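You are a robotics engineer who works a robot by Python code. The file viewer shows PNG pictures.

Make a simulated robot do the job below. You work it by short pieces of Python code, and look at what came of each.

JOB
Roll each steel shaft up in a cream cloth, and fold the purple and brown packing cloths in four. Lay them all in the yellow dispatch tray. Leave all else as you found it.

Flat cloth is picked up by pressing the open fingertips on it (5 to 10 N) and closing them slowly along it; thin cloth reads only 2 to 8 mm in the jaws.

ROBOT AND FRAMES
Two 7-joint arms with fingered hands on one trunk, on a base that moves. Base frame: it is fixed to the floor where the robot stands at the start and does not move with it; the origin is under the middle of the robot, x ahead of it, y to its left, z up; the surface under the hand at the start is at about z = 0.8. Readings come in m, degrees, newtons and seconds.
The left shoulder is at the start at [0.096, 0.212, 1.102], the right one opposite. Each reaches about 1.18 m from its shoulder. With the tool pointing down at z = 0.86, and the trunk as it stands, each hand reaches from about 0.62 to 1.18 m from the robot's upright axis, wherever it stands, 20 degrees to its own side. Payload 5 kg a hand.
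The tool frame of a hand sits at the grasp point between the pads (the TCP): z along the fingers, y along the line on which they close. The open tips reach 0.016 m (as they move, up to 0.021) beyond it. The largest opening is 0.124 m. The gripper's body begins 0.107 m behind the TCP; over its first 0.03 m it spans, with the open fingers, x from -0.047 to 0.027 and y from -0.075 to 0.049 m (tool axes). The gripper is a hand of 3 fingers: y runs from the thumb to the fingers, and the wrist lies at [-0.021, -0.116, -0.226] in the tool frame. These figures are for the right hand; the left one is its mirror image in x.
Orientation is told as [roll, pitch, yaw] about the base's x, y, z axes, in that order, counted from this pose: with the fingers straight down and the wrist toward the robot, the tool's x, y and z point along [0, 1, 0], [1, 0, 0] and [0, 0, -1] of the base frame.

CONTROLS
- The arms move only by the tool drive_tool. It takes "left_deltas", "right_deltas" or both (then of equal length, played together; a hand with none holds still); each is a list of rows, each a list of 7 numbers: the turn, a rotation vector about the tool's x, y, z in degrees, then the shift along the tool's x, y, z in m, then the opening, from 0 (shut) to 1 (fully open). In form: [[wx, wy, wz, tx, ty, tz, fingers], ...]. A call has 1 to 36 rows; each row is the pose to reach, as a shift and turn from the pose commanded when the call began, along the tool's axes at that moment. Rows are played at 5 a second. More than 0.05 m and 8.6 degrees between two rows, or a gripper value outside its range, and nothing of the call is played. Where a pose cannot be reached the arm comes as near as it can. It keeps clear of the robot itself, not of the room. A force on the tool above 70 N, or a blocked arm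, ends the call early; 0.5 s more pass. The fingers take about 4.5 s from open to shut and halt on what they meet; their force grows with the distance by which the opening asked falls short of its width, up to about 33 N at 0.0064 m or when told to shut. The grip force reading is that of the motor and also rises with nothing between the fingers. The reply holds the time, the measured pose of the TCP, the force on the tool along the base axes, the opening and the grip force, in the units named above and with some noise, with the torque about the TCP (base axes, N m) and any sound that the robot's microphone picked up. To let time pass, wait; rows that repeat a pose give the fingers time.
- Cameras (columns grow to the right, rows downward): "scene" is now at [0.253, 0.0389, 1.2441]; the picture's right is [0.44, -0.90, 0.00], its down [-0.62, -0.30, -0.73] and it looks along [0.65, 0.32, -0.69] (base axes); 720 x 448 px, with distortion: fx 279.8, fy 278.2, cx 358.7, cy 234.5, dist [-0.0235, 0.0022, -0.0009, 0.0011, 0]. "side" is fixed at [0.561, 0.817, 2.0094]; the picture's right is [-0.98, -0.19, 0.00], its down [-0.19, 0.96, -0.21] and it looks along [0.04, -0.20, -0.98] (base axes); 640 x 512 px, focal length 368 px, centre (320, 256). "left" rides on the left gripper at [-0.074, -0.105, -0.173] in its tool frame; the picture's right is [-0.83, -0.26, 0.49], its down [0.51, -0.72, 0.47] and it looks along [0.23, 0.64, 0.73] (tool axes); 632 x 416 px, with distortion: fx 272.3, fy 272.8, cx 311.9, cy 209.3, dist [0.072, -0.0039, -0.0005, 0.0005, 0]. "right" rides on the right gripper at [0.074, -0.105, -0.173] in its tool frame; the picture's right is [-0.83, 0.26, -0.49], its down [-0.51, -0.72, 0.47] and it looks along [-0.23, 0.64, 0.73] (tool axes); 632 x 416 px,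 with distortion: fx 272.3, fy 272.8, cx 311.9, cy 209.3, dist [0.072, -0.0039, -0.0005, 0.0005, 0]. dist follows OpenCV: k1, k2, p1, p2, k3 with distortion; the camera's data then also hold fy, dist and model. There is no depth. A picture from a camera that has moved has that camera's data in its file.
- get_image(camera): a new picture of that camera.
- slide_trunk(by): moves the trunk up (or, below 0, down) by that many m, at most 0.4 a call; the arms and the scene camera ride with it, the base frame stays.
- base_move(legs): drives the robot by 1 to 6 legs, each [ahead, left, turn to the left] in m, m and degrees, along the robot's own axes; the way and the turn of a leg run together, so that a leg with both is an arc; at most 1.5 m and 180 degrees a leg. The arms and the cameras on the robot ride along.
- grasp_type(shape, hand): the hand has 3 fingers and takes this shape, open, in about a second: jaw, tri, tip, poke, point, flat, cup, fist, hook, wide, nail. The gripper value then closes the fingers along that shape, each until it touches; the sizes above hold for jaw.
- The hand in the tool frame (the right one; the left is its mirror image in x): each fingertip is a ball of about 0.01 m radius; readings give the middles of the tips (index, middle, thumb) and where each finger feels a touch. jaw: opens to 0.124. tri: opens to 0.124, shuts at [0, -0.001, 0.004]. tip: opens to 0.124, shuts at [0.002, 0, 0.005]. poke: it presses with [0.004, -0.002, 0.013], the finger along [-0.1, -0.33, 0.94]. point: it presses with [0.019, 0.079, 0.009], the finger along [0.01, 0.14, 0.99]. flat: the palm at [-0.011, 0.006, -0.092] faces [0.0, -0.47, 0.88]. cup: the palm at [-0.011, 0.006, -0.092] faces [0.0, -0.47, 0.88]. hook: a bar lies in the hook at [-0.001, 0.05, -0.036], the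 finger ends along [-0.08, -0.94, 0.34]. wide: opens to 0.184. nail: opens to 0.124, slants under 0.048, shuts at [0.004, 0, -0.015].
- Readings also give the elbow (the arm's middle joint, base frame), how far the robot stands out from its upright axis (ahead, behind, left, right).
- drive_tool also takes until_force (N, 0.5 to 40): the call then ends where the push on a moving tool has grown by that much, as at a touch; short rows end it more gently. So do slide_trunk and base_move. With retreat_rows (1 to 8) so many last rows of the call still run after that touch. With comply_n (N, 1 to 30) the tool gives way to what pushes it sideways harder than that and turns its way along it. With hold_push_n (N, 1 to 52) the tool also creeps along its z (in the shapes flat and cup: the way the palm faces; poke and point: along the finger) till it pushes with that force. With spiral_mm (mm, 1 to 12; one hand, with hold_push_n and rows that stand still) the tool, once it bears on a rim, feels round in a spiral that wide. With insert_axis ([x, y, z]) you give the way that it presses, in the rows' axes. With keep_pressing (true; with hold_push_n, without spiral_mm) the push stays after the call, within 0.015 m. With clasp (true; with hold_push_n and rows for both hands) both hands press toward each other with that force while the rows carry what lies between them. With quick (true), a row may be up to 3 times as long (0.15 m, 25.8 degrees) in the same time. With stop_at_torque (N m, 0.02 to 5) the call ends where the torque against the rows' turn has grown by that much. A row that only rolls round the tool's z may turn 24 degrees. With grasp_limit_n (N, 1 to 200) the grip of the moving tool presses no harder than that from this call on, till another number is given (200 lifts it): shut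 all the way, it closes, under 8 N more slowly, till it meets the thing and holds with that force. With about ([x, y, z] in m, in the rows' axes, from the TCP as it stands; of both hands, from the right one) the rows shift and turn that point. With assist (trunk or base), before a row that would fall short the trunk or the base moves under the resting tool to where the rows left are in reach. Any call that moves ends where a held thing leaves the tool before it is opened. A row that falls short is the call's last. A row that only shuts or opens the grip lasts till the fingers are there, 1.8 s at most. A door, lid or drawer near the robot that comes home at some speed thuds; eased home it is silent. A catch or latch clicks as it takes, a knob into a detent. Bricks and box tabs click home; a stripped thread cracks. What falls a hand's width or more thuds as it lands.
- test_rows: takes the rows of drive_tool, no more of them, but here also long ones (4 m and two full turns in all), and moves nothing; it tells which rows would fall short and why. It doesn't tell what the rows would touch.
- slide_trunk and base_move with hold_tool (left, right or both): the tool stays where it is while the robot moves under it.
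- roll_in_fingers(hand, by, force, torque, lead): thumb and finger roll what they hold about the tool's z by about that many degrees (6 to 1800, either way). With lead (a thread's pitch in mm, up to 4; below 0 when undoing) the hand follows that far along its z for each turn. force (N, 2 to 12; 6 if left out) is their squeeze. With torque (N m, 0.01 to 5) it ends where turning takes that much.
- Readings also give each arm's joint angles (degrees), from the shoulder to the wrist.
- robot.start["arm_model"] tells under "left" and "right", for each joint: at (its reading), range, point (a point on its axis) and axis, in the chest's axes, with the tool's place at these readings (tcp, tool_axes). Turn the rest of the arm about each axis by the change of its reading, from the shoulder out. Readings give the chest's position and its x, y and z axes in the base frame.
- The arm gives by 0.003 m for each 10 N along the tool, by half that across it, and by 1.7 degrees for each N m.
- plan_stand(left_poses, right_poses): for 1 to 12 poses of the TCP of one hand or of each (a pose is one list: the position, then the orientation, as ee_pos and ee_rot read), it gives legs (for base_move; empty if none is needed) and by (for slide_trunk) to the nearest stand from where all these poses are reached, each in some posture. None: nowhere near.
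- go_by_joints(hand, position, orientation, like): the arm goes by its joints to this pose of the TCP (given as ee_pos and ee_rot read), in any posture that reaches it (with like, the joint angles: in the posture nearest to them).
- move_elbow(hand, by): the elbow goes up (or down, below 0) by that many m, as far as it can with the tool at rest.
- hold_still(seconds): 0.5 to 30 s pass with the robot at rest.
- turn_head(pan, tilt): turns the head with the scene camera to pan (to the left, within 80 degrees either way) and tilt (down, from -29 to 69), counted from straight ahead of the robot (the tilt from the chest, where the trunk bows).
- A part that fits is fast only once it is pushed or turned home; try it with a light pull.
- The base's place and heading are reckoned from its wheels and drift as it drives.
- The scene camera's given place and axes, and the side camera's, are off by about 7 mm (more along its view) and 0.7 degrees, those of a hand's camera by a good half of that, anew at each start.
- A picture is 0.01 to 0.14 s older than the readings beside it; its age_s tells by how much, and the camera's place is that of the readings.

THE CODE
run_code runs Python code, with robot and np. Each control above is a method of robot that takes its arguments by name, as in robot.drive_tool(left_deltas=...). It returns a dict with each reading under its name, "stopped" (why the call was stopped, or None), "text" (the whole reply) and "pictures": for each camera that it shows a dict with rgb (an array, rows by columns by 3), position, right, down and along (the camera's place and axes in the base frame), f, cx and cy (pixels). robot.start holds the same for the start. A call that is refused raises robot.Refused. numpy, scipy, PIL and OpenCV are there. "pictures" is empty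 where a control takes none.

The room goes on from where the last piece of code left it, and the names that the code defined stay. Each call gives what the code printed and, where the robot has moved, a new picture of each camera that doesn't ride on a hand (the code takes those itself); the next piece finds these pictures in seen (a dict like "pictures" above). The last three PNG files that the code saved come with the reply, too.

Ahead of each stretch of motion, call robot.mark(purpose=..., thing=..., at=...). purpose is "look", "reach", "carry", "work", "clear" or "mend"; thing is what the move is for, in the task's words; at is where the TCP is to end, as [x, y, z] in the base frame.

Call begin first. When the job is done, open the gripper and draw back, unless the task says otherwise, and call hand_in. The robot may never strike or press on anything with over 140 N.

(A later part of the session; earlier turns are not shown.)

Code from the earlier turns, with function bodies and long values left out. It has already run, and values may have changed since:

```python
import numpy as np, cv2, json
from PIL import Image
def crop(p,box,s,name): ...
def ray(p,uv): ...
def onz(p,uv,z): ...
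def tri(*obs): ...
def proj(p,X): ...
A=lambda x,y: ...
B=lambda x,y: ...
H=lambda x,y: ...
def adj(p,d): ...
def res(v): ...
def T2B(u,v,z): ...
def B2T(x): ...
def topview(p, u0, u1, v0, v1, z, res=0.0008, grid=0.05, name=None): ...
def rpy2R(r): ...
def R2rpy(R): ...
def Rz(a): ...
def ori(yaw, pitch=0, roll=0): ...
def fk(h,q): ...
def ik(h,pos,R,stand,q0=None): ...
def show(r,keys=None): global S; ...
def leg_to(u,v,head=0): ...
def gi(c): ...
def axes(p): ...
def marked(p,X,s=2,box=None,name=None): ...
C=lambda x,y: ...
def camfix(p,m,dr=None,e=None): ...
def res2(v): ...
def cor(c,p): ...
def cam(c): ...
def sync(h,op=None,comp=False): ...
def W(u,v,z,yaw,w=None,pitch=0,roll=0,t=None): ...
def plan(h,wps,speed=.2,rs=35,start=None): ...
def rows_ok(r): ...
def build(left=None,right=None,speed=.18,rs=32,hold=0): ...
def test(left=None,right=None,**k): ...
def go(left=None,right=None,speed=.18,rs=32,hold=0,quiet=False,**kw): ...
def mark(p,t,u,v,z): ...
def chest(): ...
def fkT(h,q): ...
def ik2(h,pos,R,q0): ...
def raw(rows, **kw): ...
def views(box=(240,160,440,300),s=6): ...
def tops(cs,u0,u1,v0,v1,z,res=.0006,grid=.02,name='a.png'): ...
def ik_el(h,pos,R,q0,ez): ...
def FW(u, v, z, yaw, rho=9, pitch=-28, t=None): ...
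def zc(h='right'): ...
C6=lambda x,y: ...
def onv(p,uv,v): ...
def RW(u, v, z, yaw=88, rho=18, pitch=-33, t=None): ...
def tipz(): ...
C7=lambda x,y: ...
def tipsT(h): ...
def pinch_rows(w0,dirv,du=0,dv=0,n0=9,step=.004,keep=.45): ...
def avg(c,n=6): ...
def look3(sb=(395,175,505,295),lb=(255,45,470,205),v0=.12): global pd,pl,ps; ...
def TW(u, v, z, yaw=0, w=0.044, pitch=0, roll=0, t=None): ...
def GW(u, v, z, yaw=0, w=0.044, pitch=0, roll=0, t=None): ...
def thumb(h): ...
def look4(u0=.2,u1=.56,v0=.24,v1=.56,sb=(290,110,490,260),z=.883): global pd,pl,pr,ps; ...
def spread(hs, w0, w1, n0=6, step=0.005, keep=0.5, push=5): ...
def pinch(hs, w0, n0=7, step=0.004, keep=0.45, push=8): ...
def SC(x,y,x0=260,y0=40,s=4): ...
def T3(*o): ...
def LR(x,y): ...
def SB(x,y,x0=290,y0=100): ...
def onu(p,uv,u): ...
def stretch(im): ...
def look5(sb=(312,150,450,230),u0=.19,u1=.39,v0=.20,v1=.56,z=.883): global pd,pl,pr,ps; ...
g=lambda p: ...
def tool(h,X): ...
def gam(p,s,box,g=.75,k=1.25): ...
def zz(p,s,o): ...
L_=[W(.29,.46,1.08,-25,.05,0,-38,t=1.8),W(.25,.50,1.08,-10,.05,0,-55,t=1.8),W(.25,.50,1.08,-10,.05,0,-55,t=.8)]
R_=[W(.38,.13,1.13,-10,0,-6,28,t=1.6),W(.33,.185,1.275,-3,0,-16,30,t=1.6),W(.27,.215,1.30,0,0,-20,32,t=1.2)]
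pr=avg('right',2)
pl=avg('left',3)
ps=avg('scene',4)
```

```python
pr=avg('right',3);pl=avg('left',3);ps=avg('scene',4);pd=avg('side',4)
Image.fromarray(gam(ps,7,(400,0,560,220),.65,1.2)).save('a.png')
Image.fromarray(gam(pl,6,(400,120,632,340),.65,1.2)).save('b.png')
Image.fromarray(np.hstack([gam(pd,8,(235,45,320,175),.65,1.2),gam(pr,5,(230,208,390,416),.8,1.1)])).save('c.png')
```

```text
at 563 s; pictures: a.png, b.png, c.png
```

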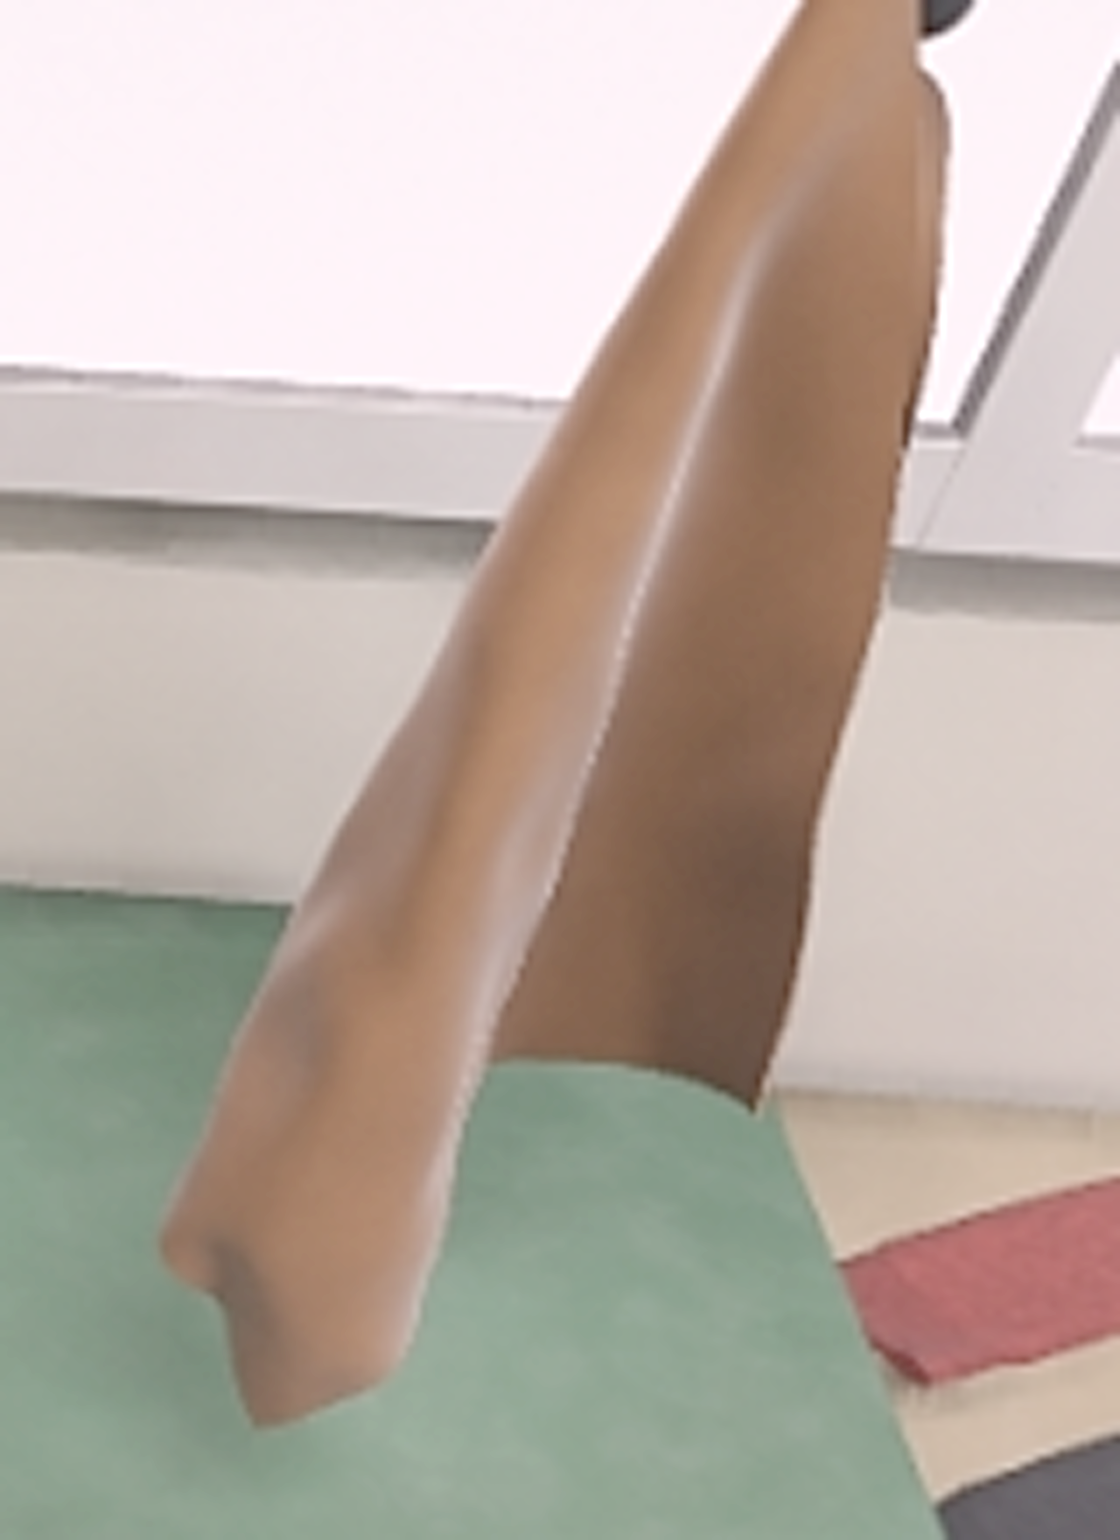

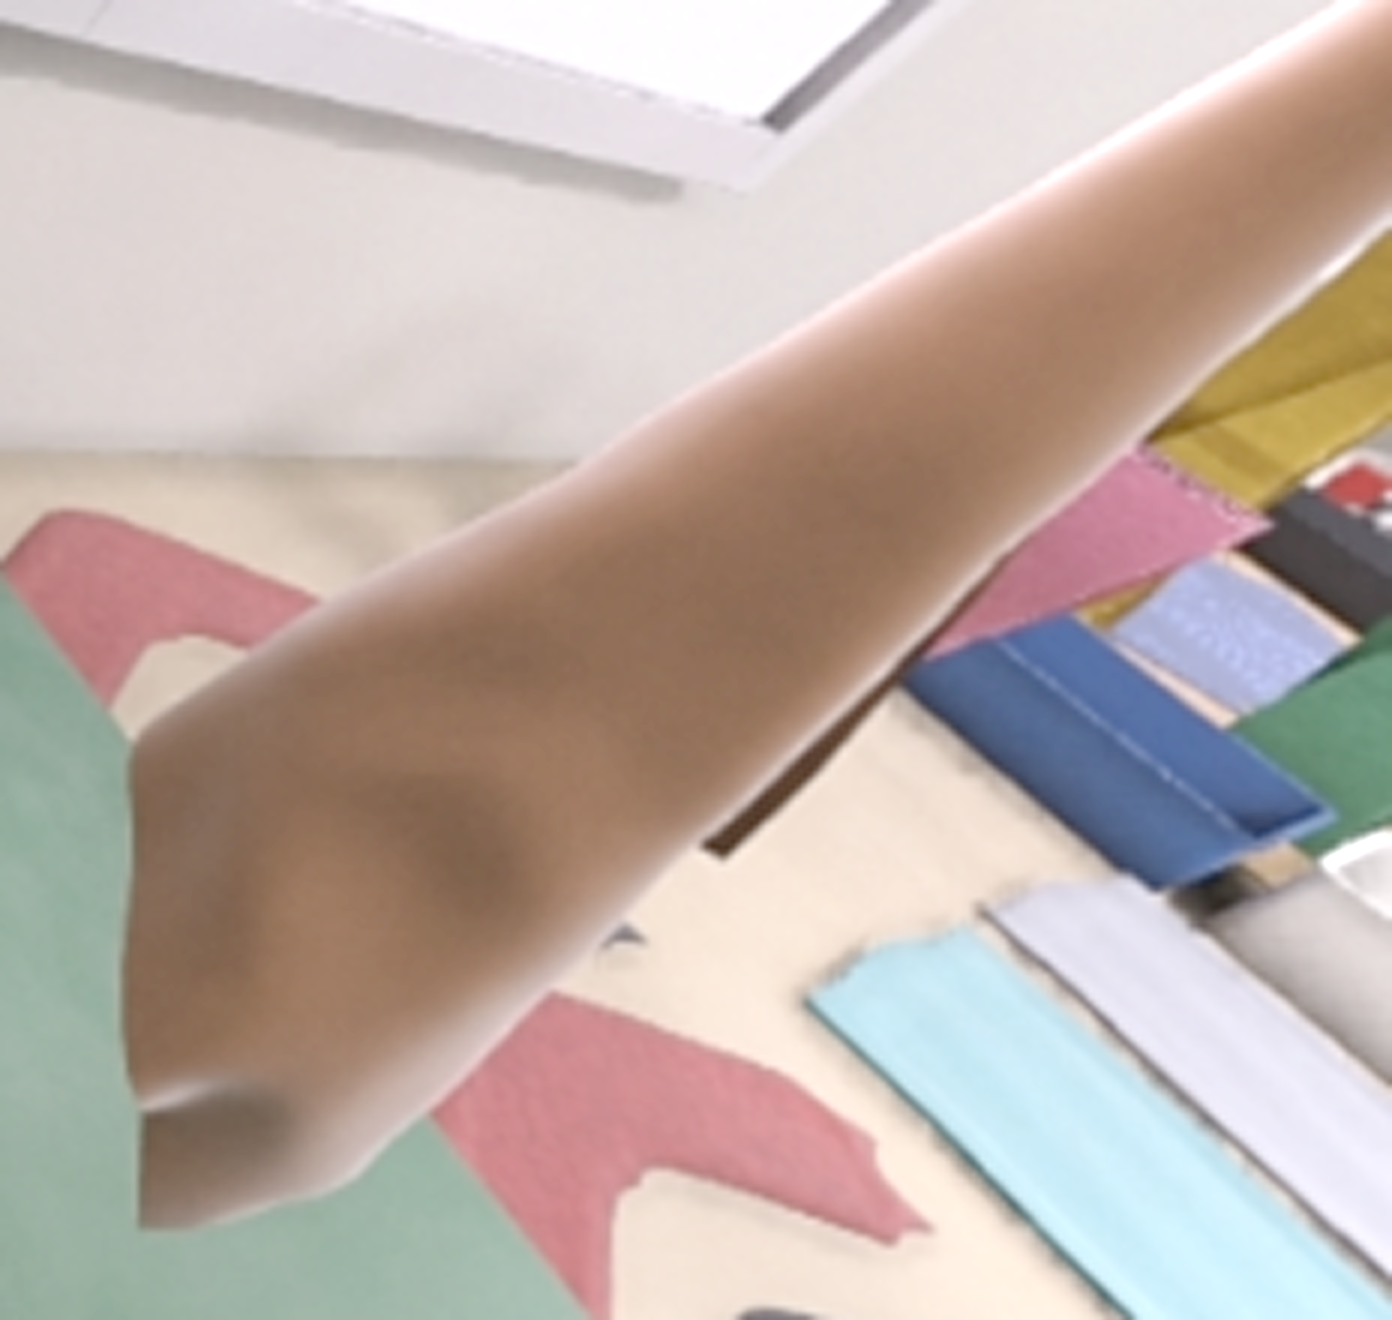

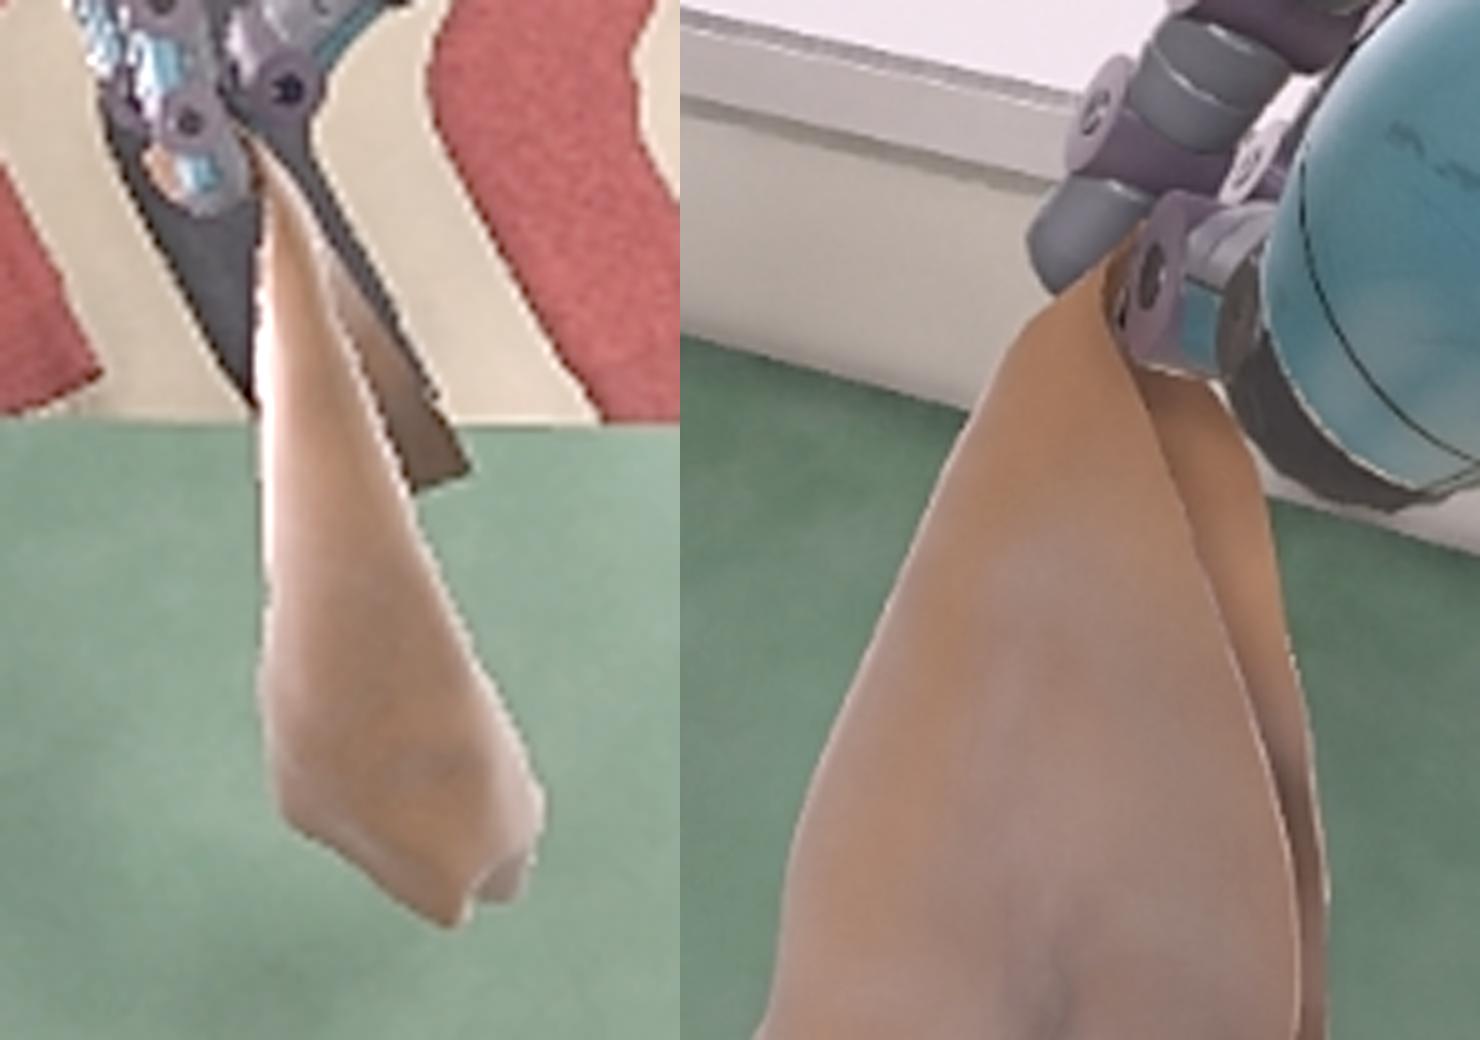

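```python
ss=zz(ps,7,(400,0));ll=zz(pl,6,(400,120));dd=zz(pd,8,(235,45))
g=np.array(tipsT('right'));G=(g[0]+g[2])/2;print(G)
c=T3(ss(755,1113),ll(722,857),dd(472,470));print(np.linalg.norm(c-G))
b=T3(ss(258,1428),ll(138,1228),dd(515,903));print(np.linalg.norm(b-G))
T3(ss(165,1250),ll(138,1110),dd(455,927))
T3(ss(400,1370),ll(350,1175),dd(542,800))
T3(ll(135,750),dd(280,810))
T3(ss(690,1072),dd(425,485))
```

```text
[0.2738 0.2157 1.3022]
[0.2121 0.1557 1.0756] [0.0009 0.0037 0.0031]
0.2424036554548618
[0.2014 0.26   0.9563] [0.0018 0.0027 0.0023]
0.35617643594346904
[0.2182 0.2976 1.0072] [0.0031 0.0061 0.0036]
[0.1902 0.2323 0.9935] [0.0052 0.0025 0.0053]
[0.2807 0.2677 1.039 ] [0.0029 0.0029]
[0.2315 0.1655 1.0762] [0.0032 0.0032]
at 563 s; pictures: none, as the robot has not moved
```

```python
def tq(left=None,right=None):
    rows,_=build(left,right);n=len(next(iter(rows.values())))
    if n>36: idx=np.round(np.linspace(0,n-1,36)).astype(int);rows={h:r[idx] for h,r in rows.items()}
    return str(n)+' '+robot.test_rows(**{h+'_deltas':r.tolist() for h,r in rows.items()})['text'].split('\n')[0][:210]
for rho in(-60,-75,-90,-105):
  for P in((.33,.22,1.28),(.38,.28,1.28)):
    print(rho,P,tq(right=[W(*P,rho,0,-20,32)]))
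for psi in(20,40,60):
  for P in((.26,.27,1.055),(.31,.33,1.055)):
    print('L',psi,P,tq(left=[W(*P,psi,.05,0,-50)]))
```

```text
-60 (0.33, 0.22, 1.28) 10 every row is in reach
-60 (0.38, 0.28, 1.28) 10 every row is in reach
-75 (0.33, 0.22, 1.28) 12 every row is in reach
-75 (0.38, 0.28, 1.28) 12 every row is in reach
-90 (0.33, 0.22, 1.28) 15 every row is in reach
-90 (0.38, 0.28, 1.28) 15 every row is in reach
-105 (0.33, 0.22, 1.28) 17 every row is in reach
-105 (0.38, 0.28, 1.28) 17 every row is in reach
L 20 (0.26, 0.27, 1.055) 7 every row is in reach
L 20 (0.31, 0.33, 1.055) 6 every row is in reach
L 40 (0.26, 0.27, 1.055) 8 every row is in reach
L 40 (0.31, 0.33, 1.055) 8 every row is in reach
L 60 (0.26, 0.27, 1.055) 11 every row is in reach
L 60 (0.31, 0.33, 1.055) 11 every row is in reach
at 563 s; pictures: scene, side
```

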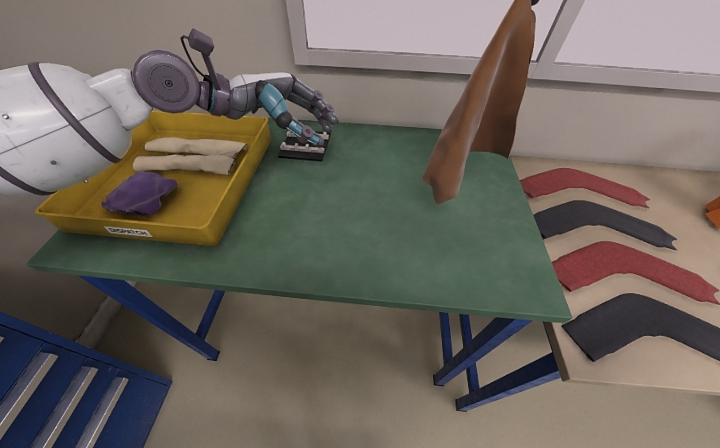

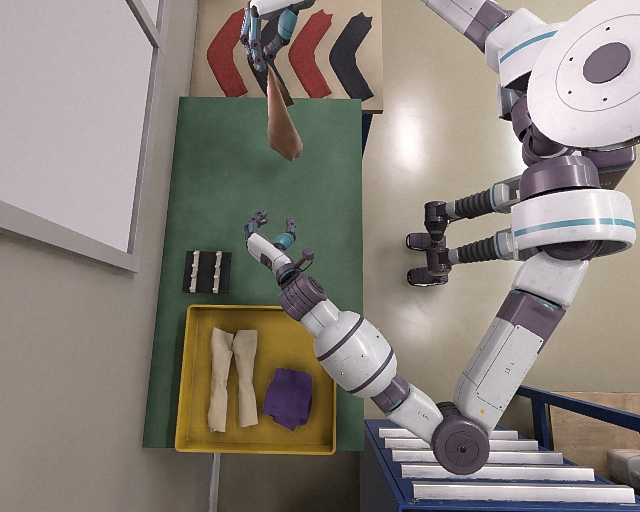

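```python
mark('reach','brown packing cloth',.275,.305,1.065)
L_=[W(.225,.44,1.10,15,.056,0,-55,t=2.0),W(.212,.395,1.11,35,.06,0,-55,t=1.8)]
R_=[W(.30,.232,1.29,-45,0,-20,32,t=1.8),W(.33,.25,1.28,-90,0,-20,32,t=2.0)]
print(tq(L_,R_))
go(left=L_,right=R_,hold=3)
pr=avg('right',2);pl=avg('left',2);ps=avg('scene',3);pd=avg('side',3)
Image.fromarray(gam(ps,5,(280,0,520,240))).save('a.png')
Image.fromarray(gam(pl,2.6,(0,0,632,416))).save('b.png')
Image.fromarray(gam(pr,2.6,(0,0,632,416))).save('c.png')
```

```text
19 every row is in reach
t 567.2 stopped: None
left T [0.2107 0.3948 1.1144] rot [-54.9      0.4     34.9798] F [-0.6, -0.1, 0.2] w 0.0581 gf 0.0 q [89.8, 44.8, -64.5, 137.4, 22.5, -84.8, 134.5] el [-0.0563  0.9098  1.0991]
right T [0.3275 0.2488 1.2805] rot [ 32.2    -20.     -88.2202] F [0.2, 0.3, 0.0] w 0.0 gf 32.7 q [153.2, 21.6, -116.2, 101.7, 70.4, -115.0, 156.8] el [-0.0055  0.0273  1.508 ]
   left_mean force [-0.85, 0.14, 0.2]
   right_mean force [0.11, 0.28, -0.55]
   left joints allow a turn about the tool's z of [360.0, -60.0]
   right joints allow a turn about the tool's z of [10.0, -320.0]
at 569 s; pictures: scene, side, a.png, b.png, c.png
```

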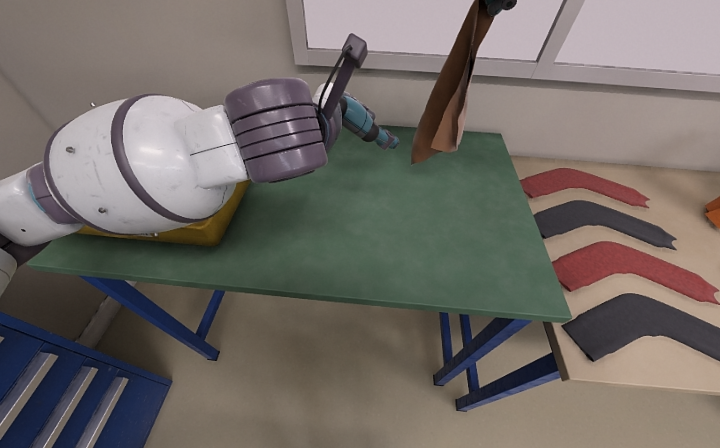

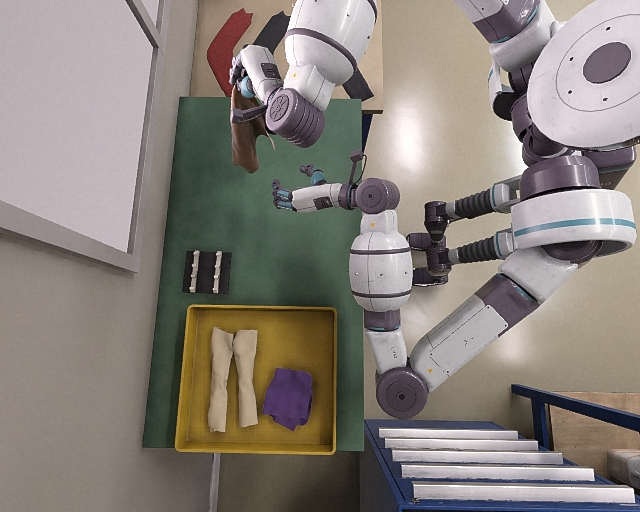

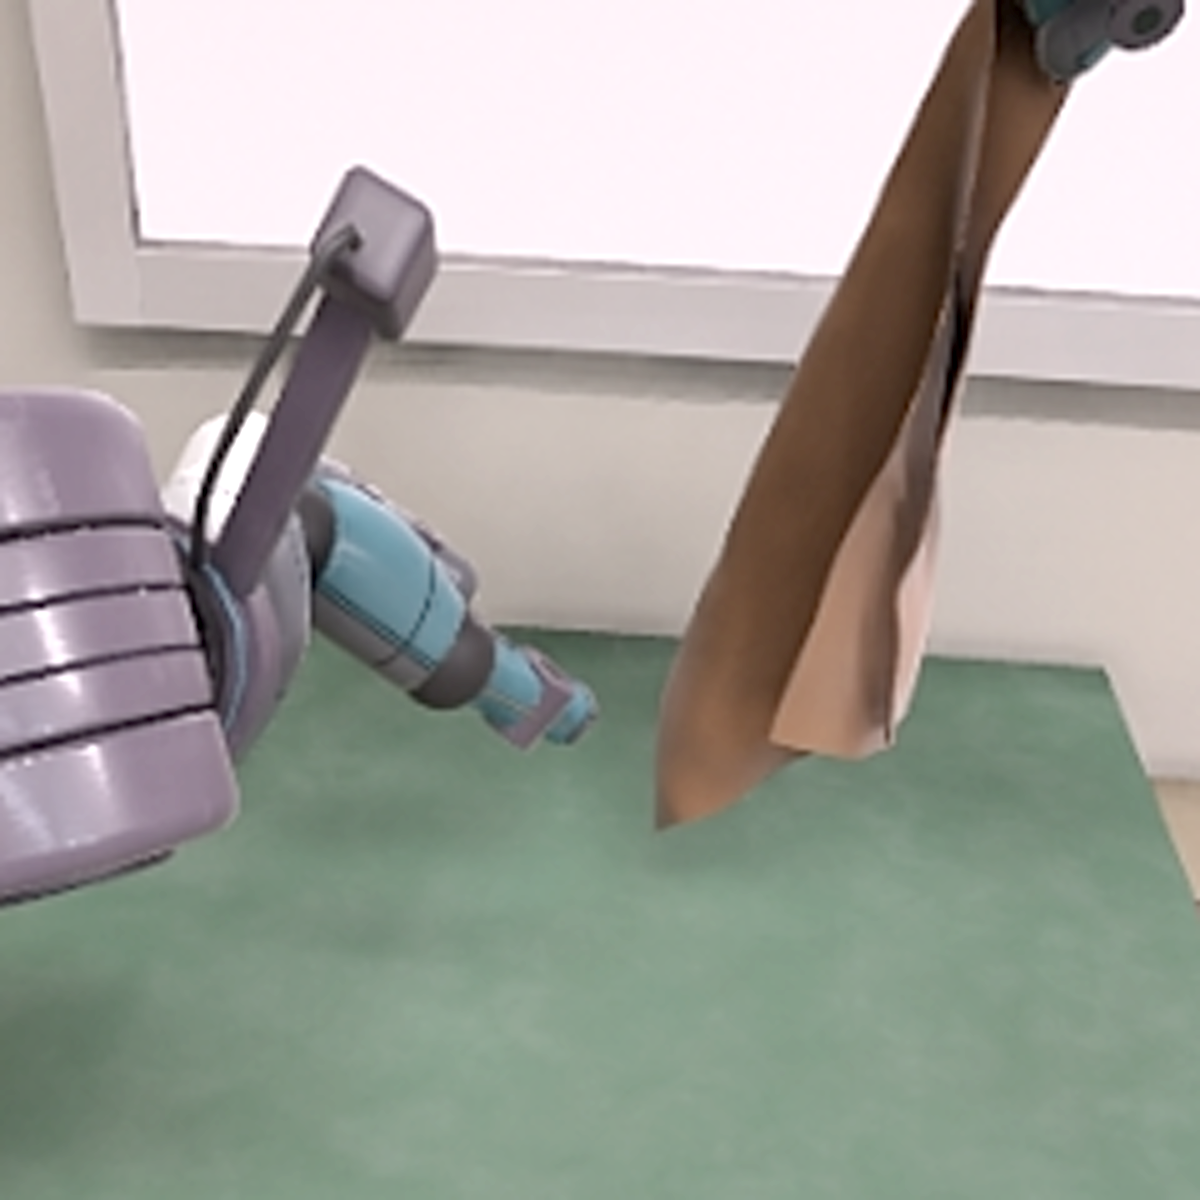

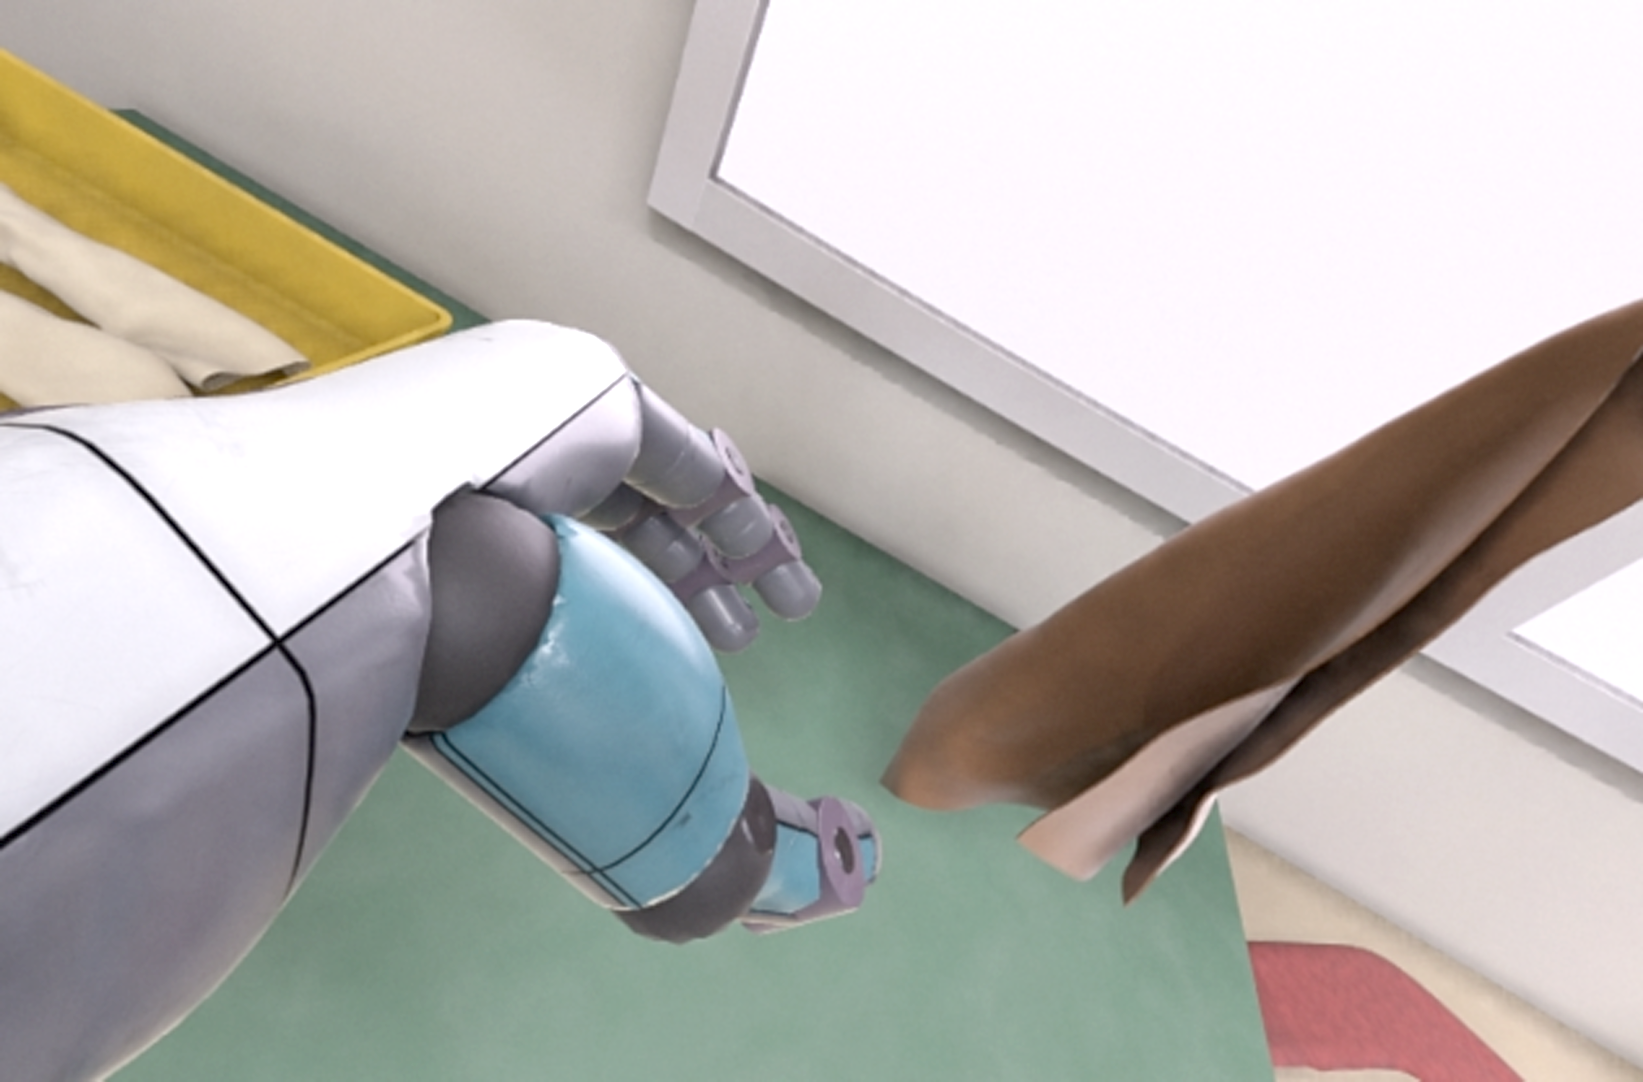

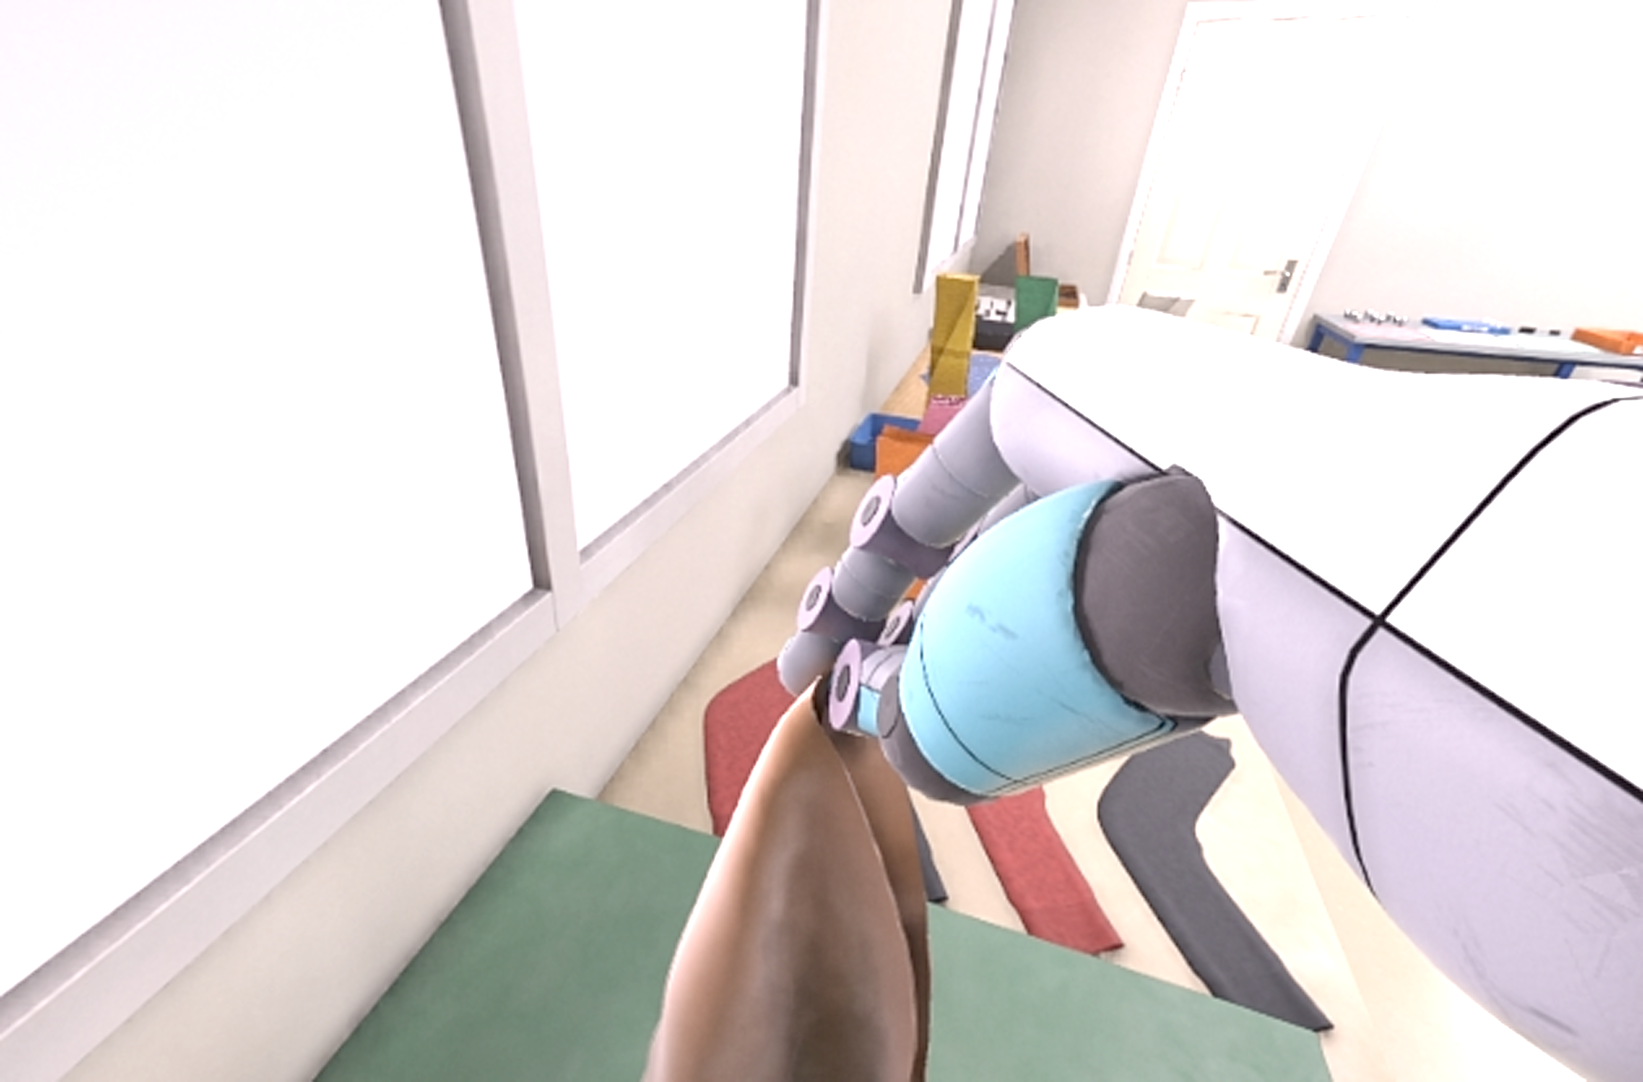

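```python
pr=avg('right',2);pl=avg('left',3);ps=avg('scene',4);pd=avg('side',4)
Image.fromarray(gam(ps,12,(380,80,490,180),.7,1.2)).save('a.png')
Image.fromarray(gam(pl,8,(320,220,520,370),.7,1.2)).save('b.png')
Image.fromarray(np.hstack([gam(pd,10,(220,100,320,200),.7,1.2),gam(pr,10,(280,230,360,330),.8,1.1)])).save('c.png')
```

```text
at 569 s; pictures: a.png, b.png, c.png
```

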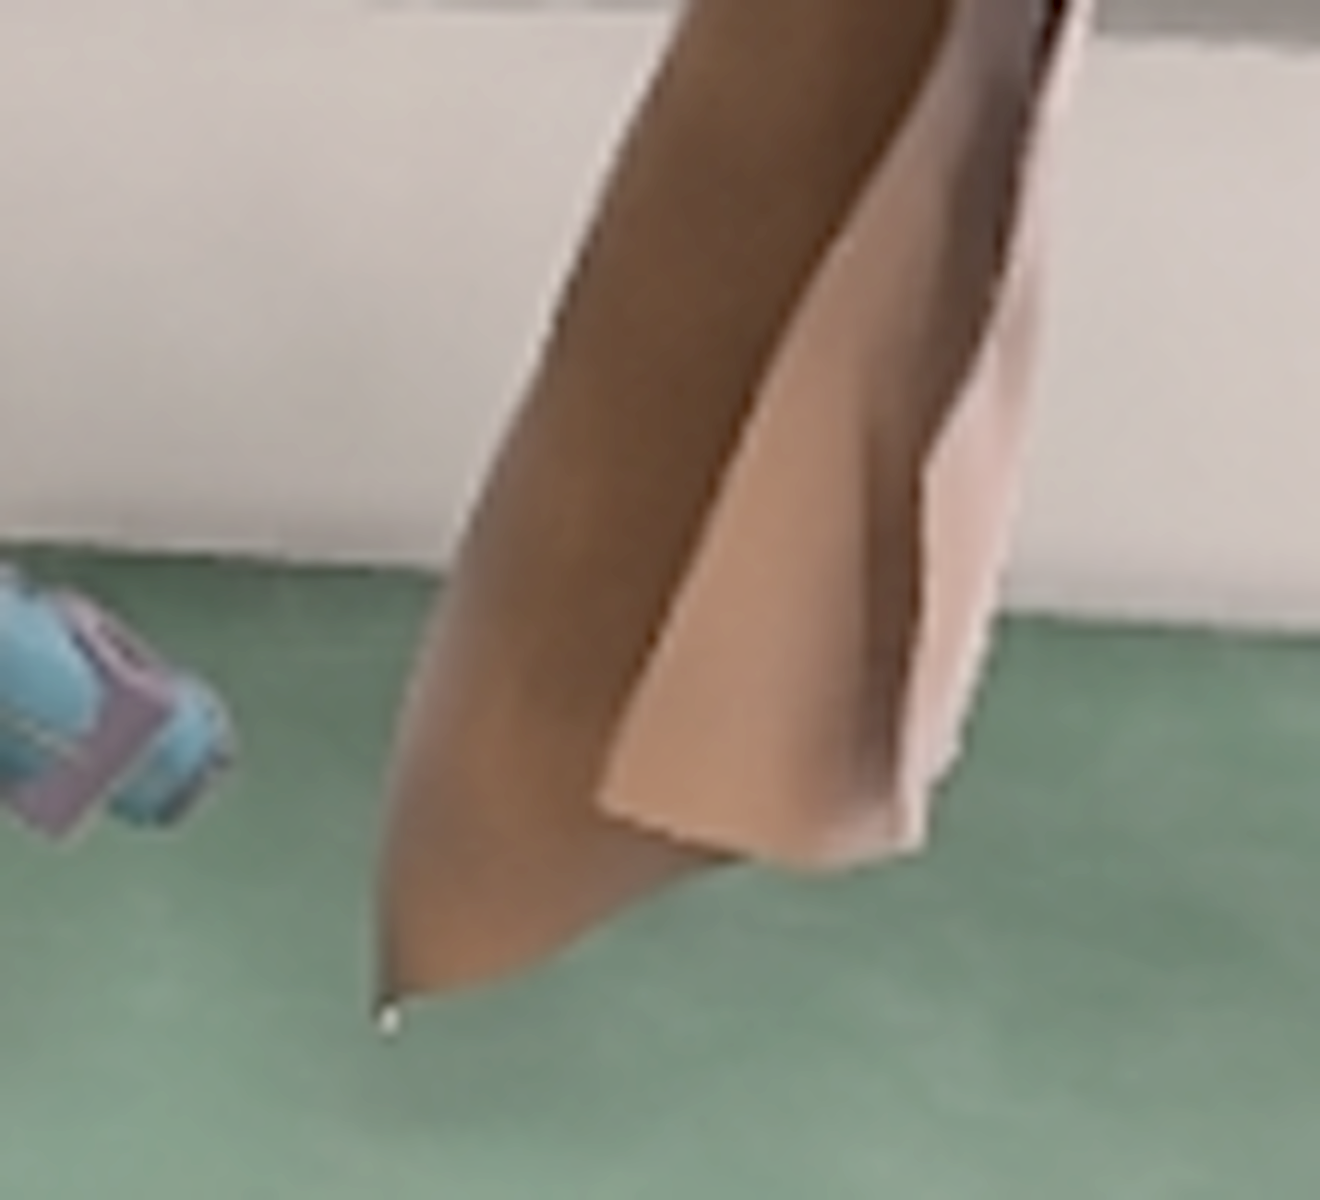

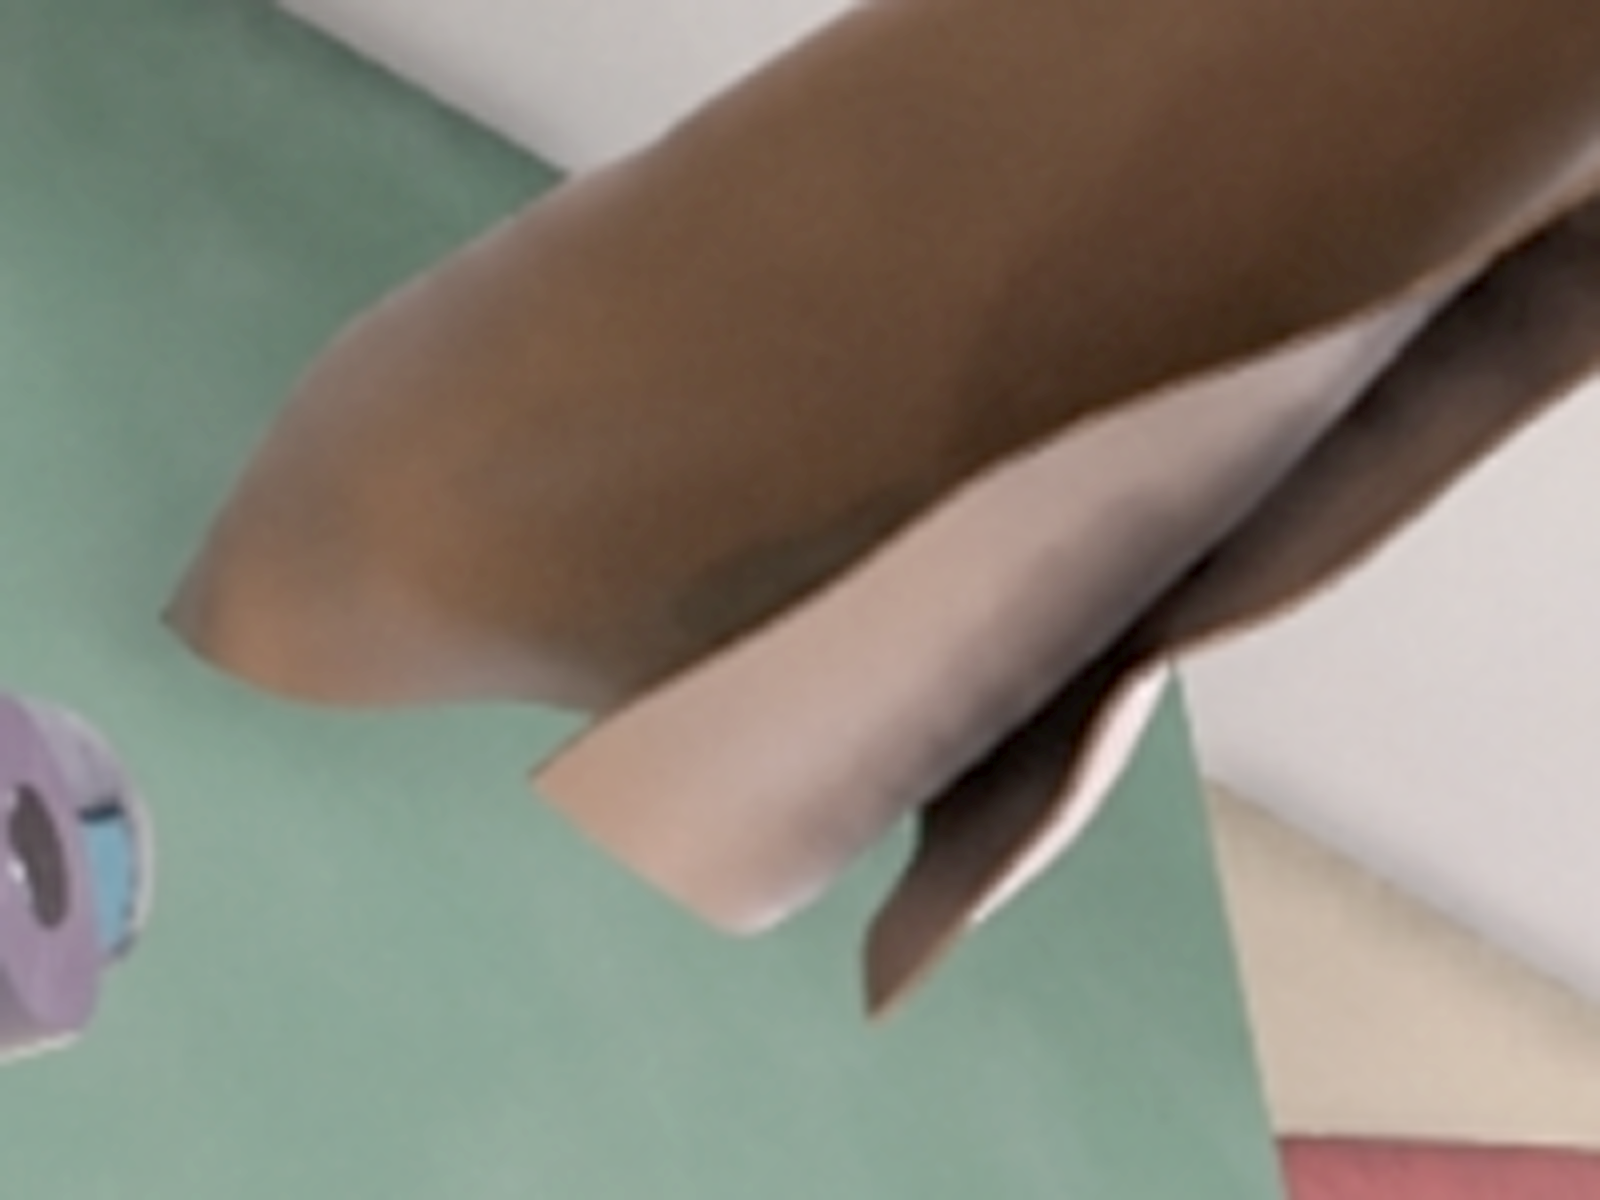

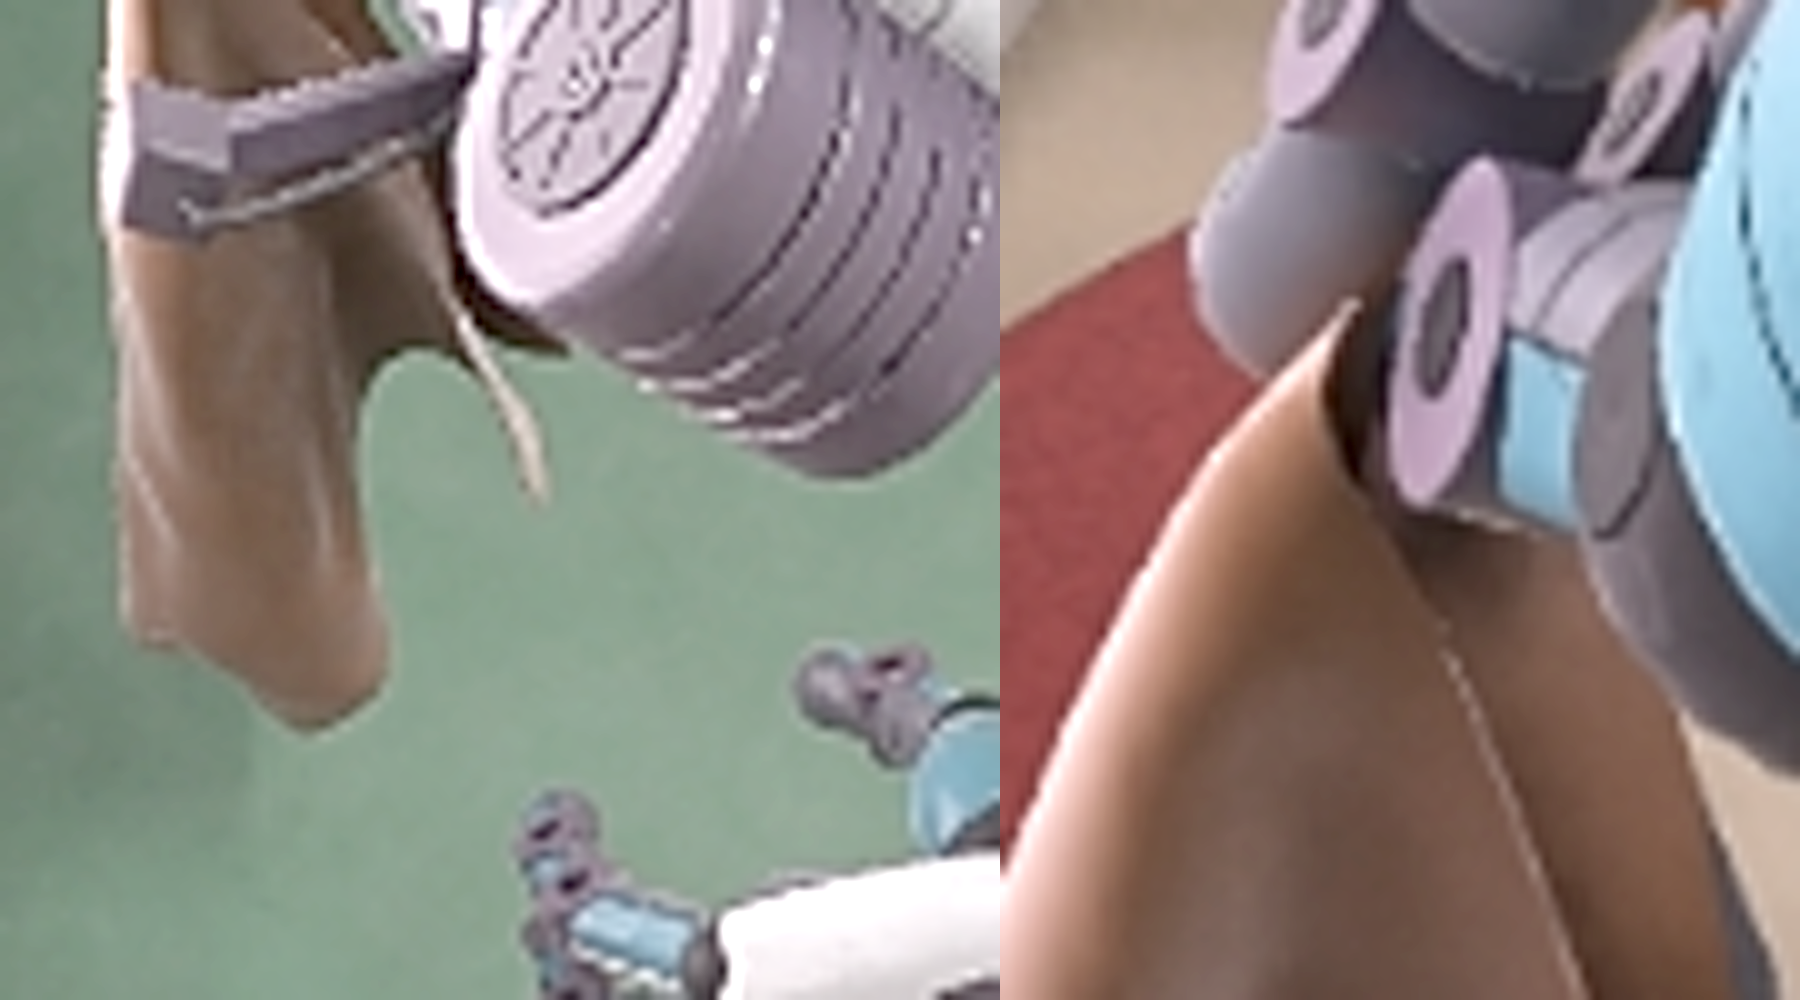

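```python
ss=zz(ps,12,(380,80));ll=zz(pl,8,(320,220));dd=zz(pd,10,(220,100))
g=np.array(tipsT('right'));G=(g[0]+g[2])/2;print(G,g)
c=T3(ss(600,803),ll(530,778),dd(543,500));print(np.linalg.norm(c-G))
c2=T3(ss(915,850),ll(875,1020),dd(572,352));print(np.linalg.norm(c2-G))
T3(ss(815,868),ll(740,935),dd(495,400))
T3(ss(740,430),ll(960,485),dd(470,340))
X=np.array([T2B(*t) for t in tipsT('left')]+[T2B(*c)])
Image.fromarray(np.hstack([marked(ps,X,10,(360,110,450,190)),marked(pd,X,10,(255,130,345,210))])).save('a.png')
```

```text
[0.3308 0.2438 1.2828] [[0.3385 0.2441 1.2842]
 [0.3143 0.2383 1.2726]
 [0.3232 0.2435 1.2814]]
[0.2673 0.288  1.0519] [0.002  0.003  0.0016]
0.24355604072454587
[0.2614 0.2374 1.0507] [0.0017 0.0027 0.0026]
0.2423290125927362
[0.2841 0.2428 1.0295] [0.0038 0.0065 0.0033]
[0.2797 0.2765 1.1166] [0.0039 0.0031 0.0014]
at 569 s; pictures: a.png
```

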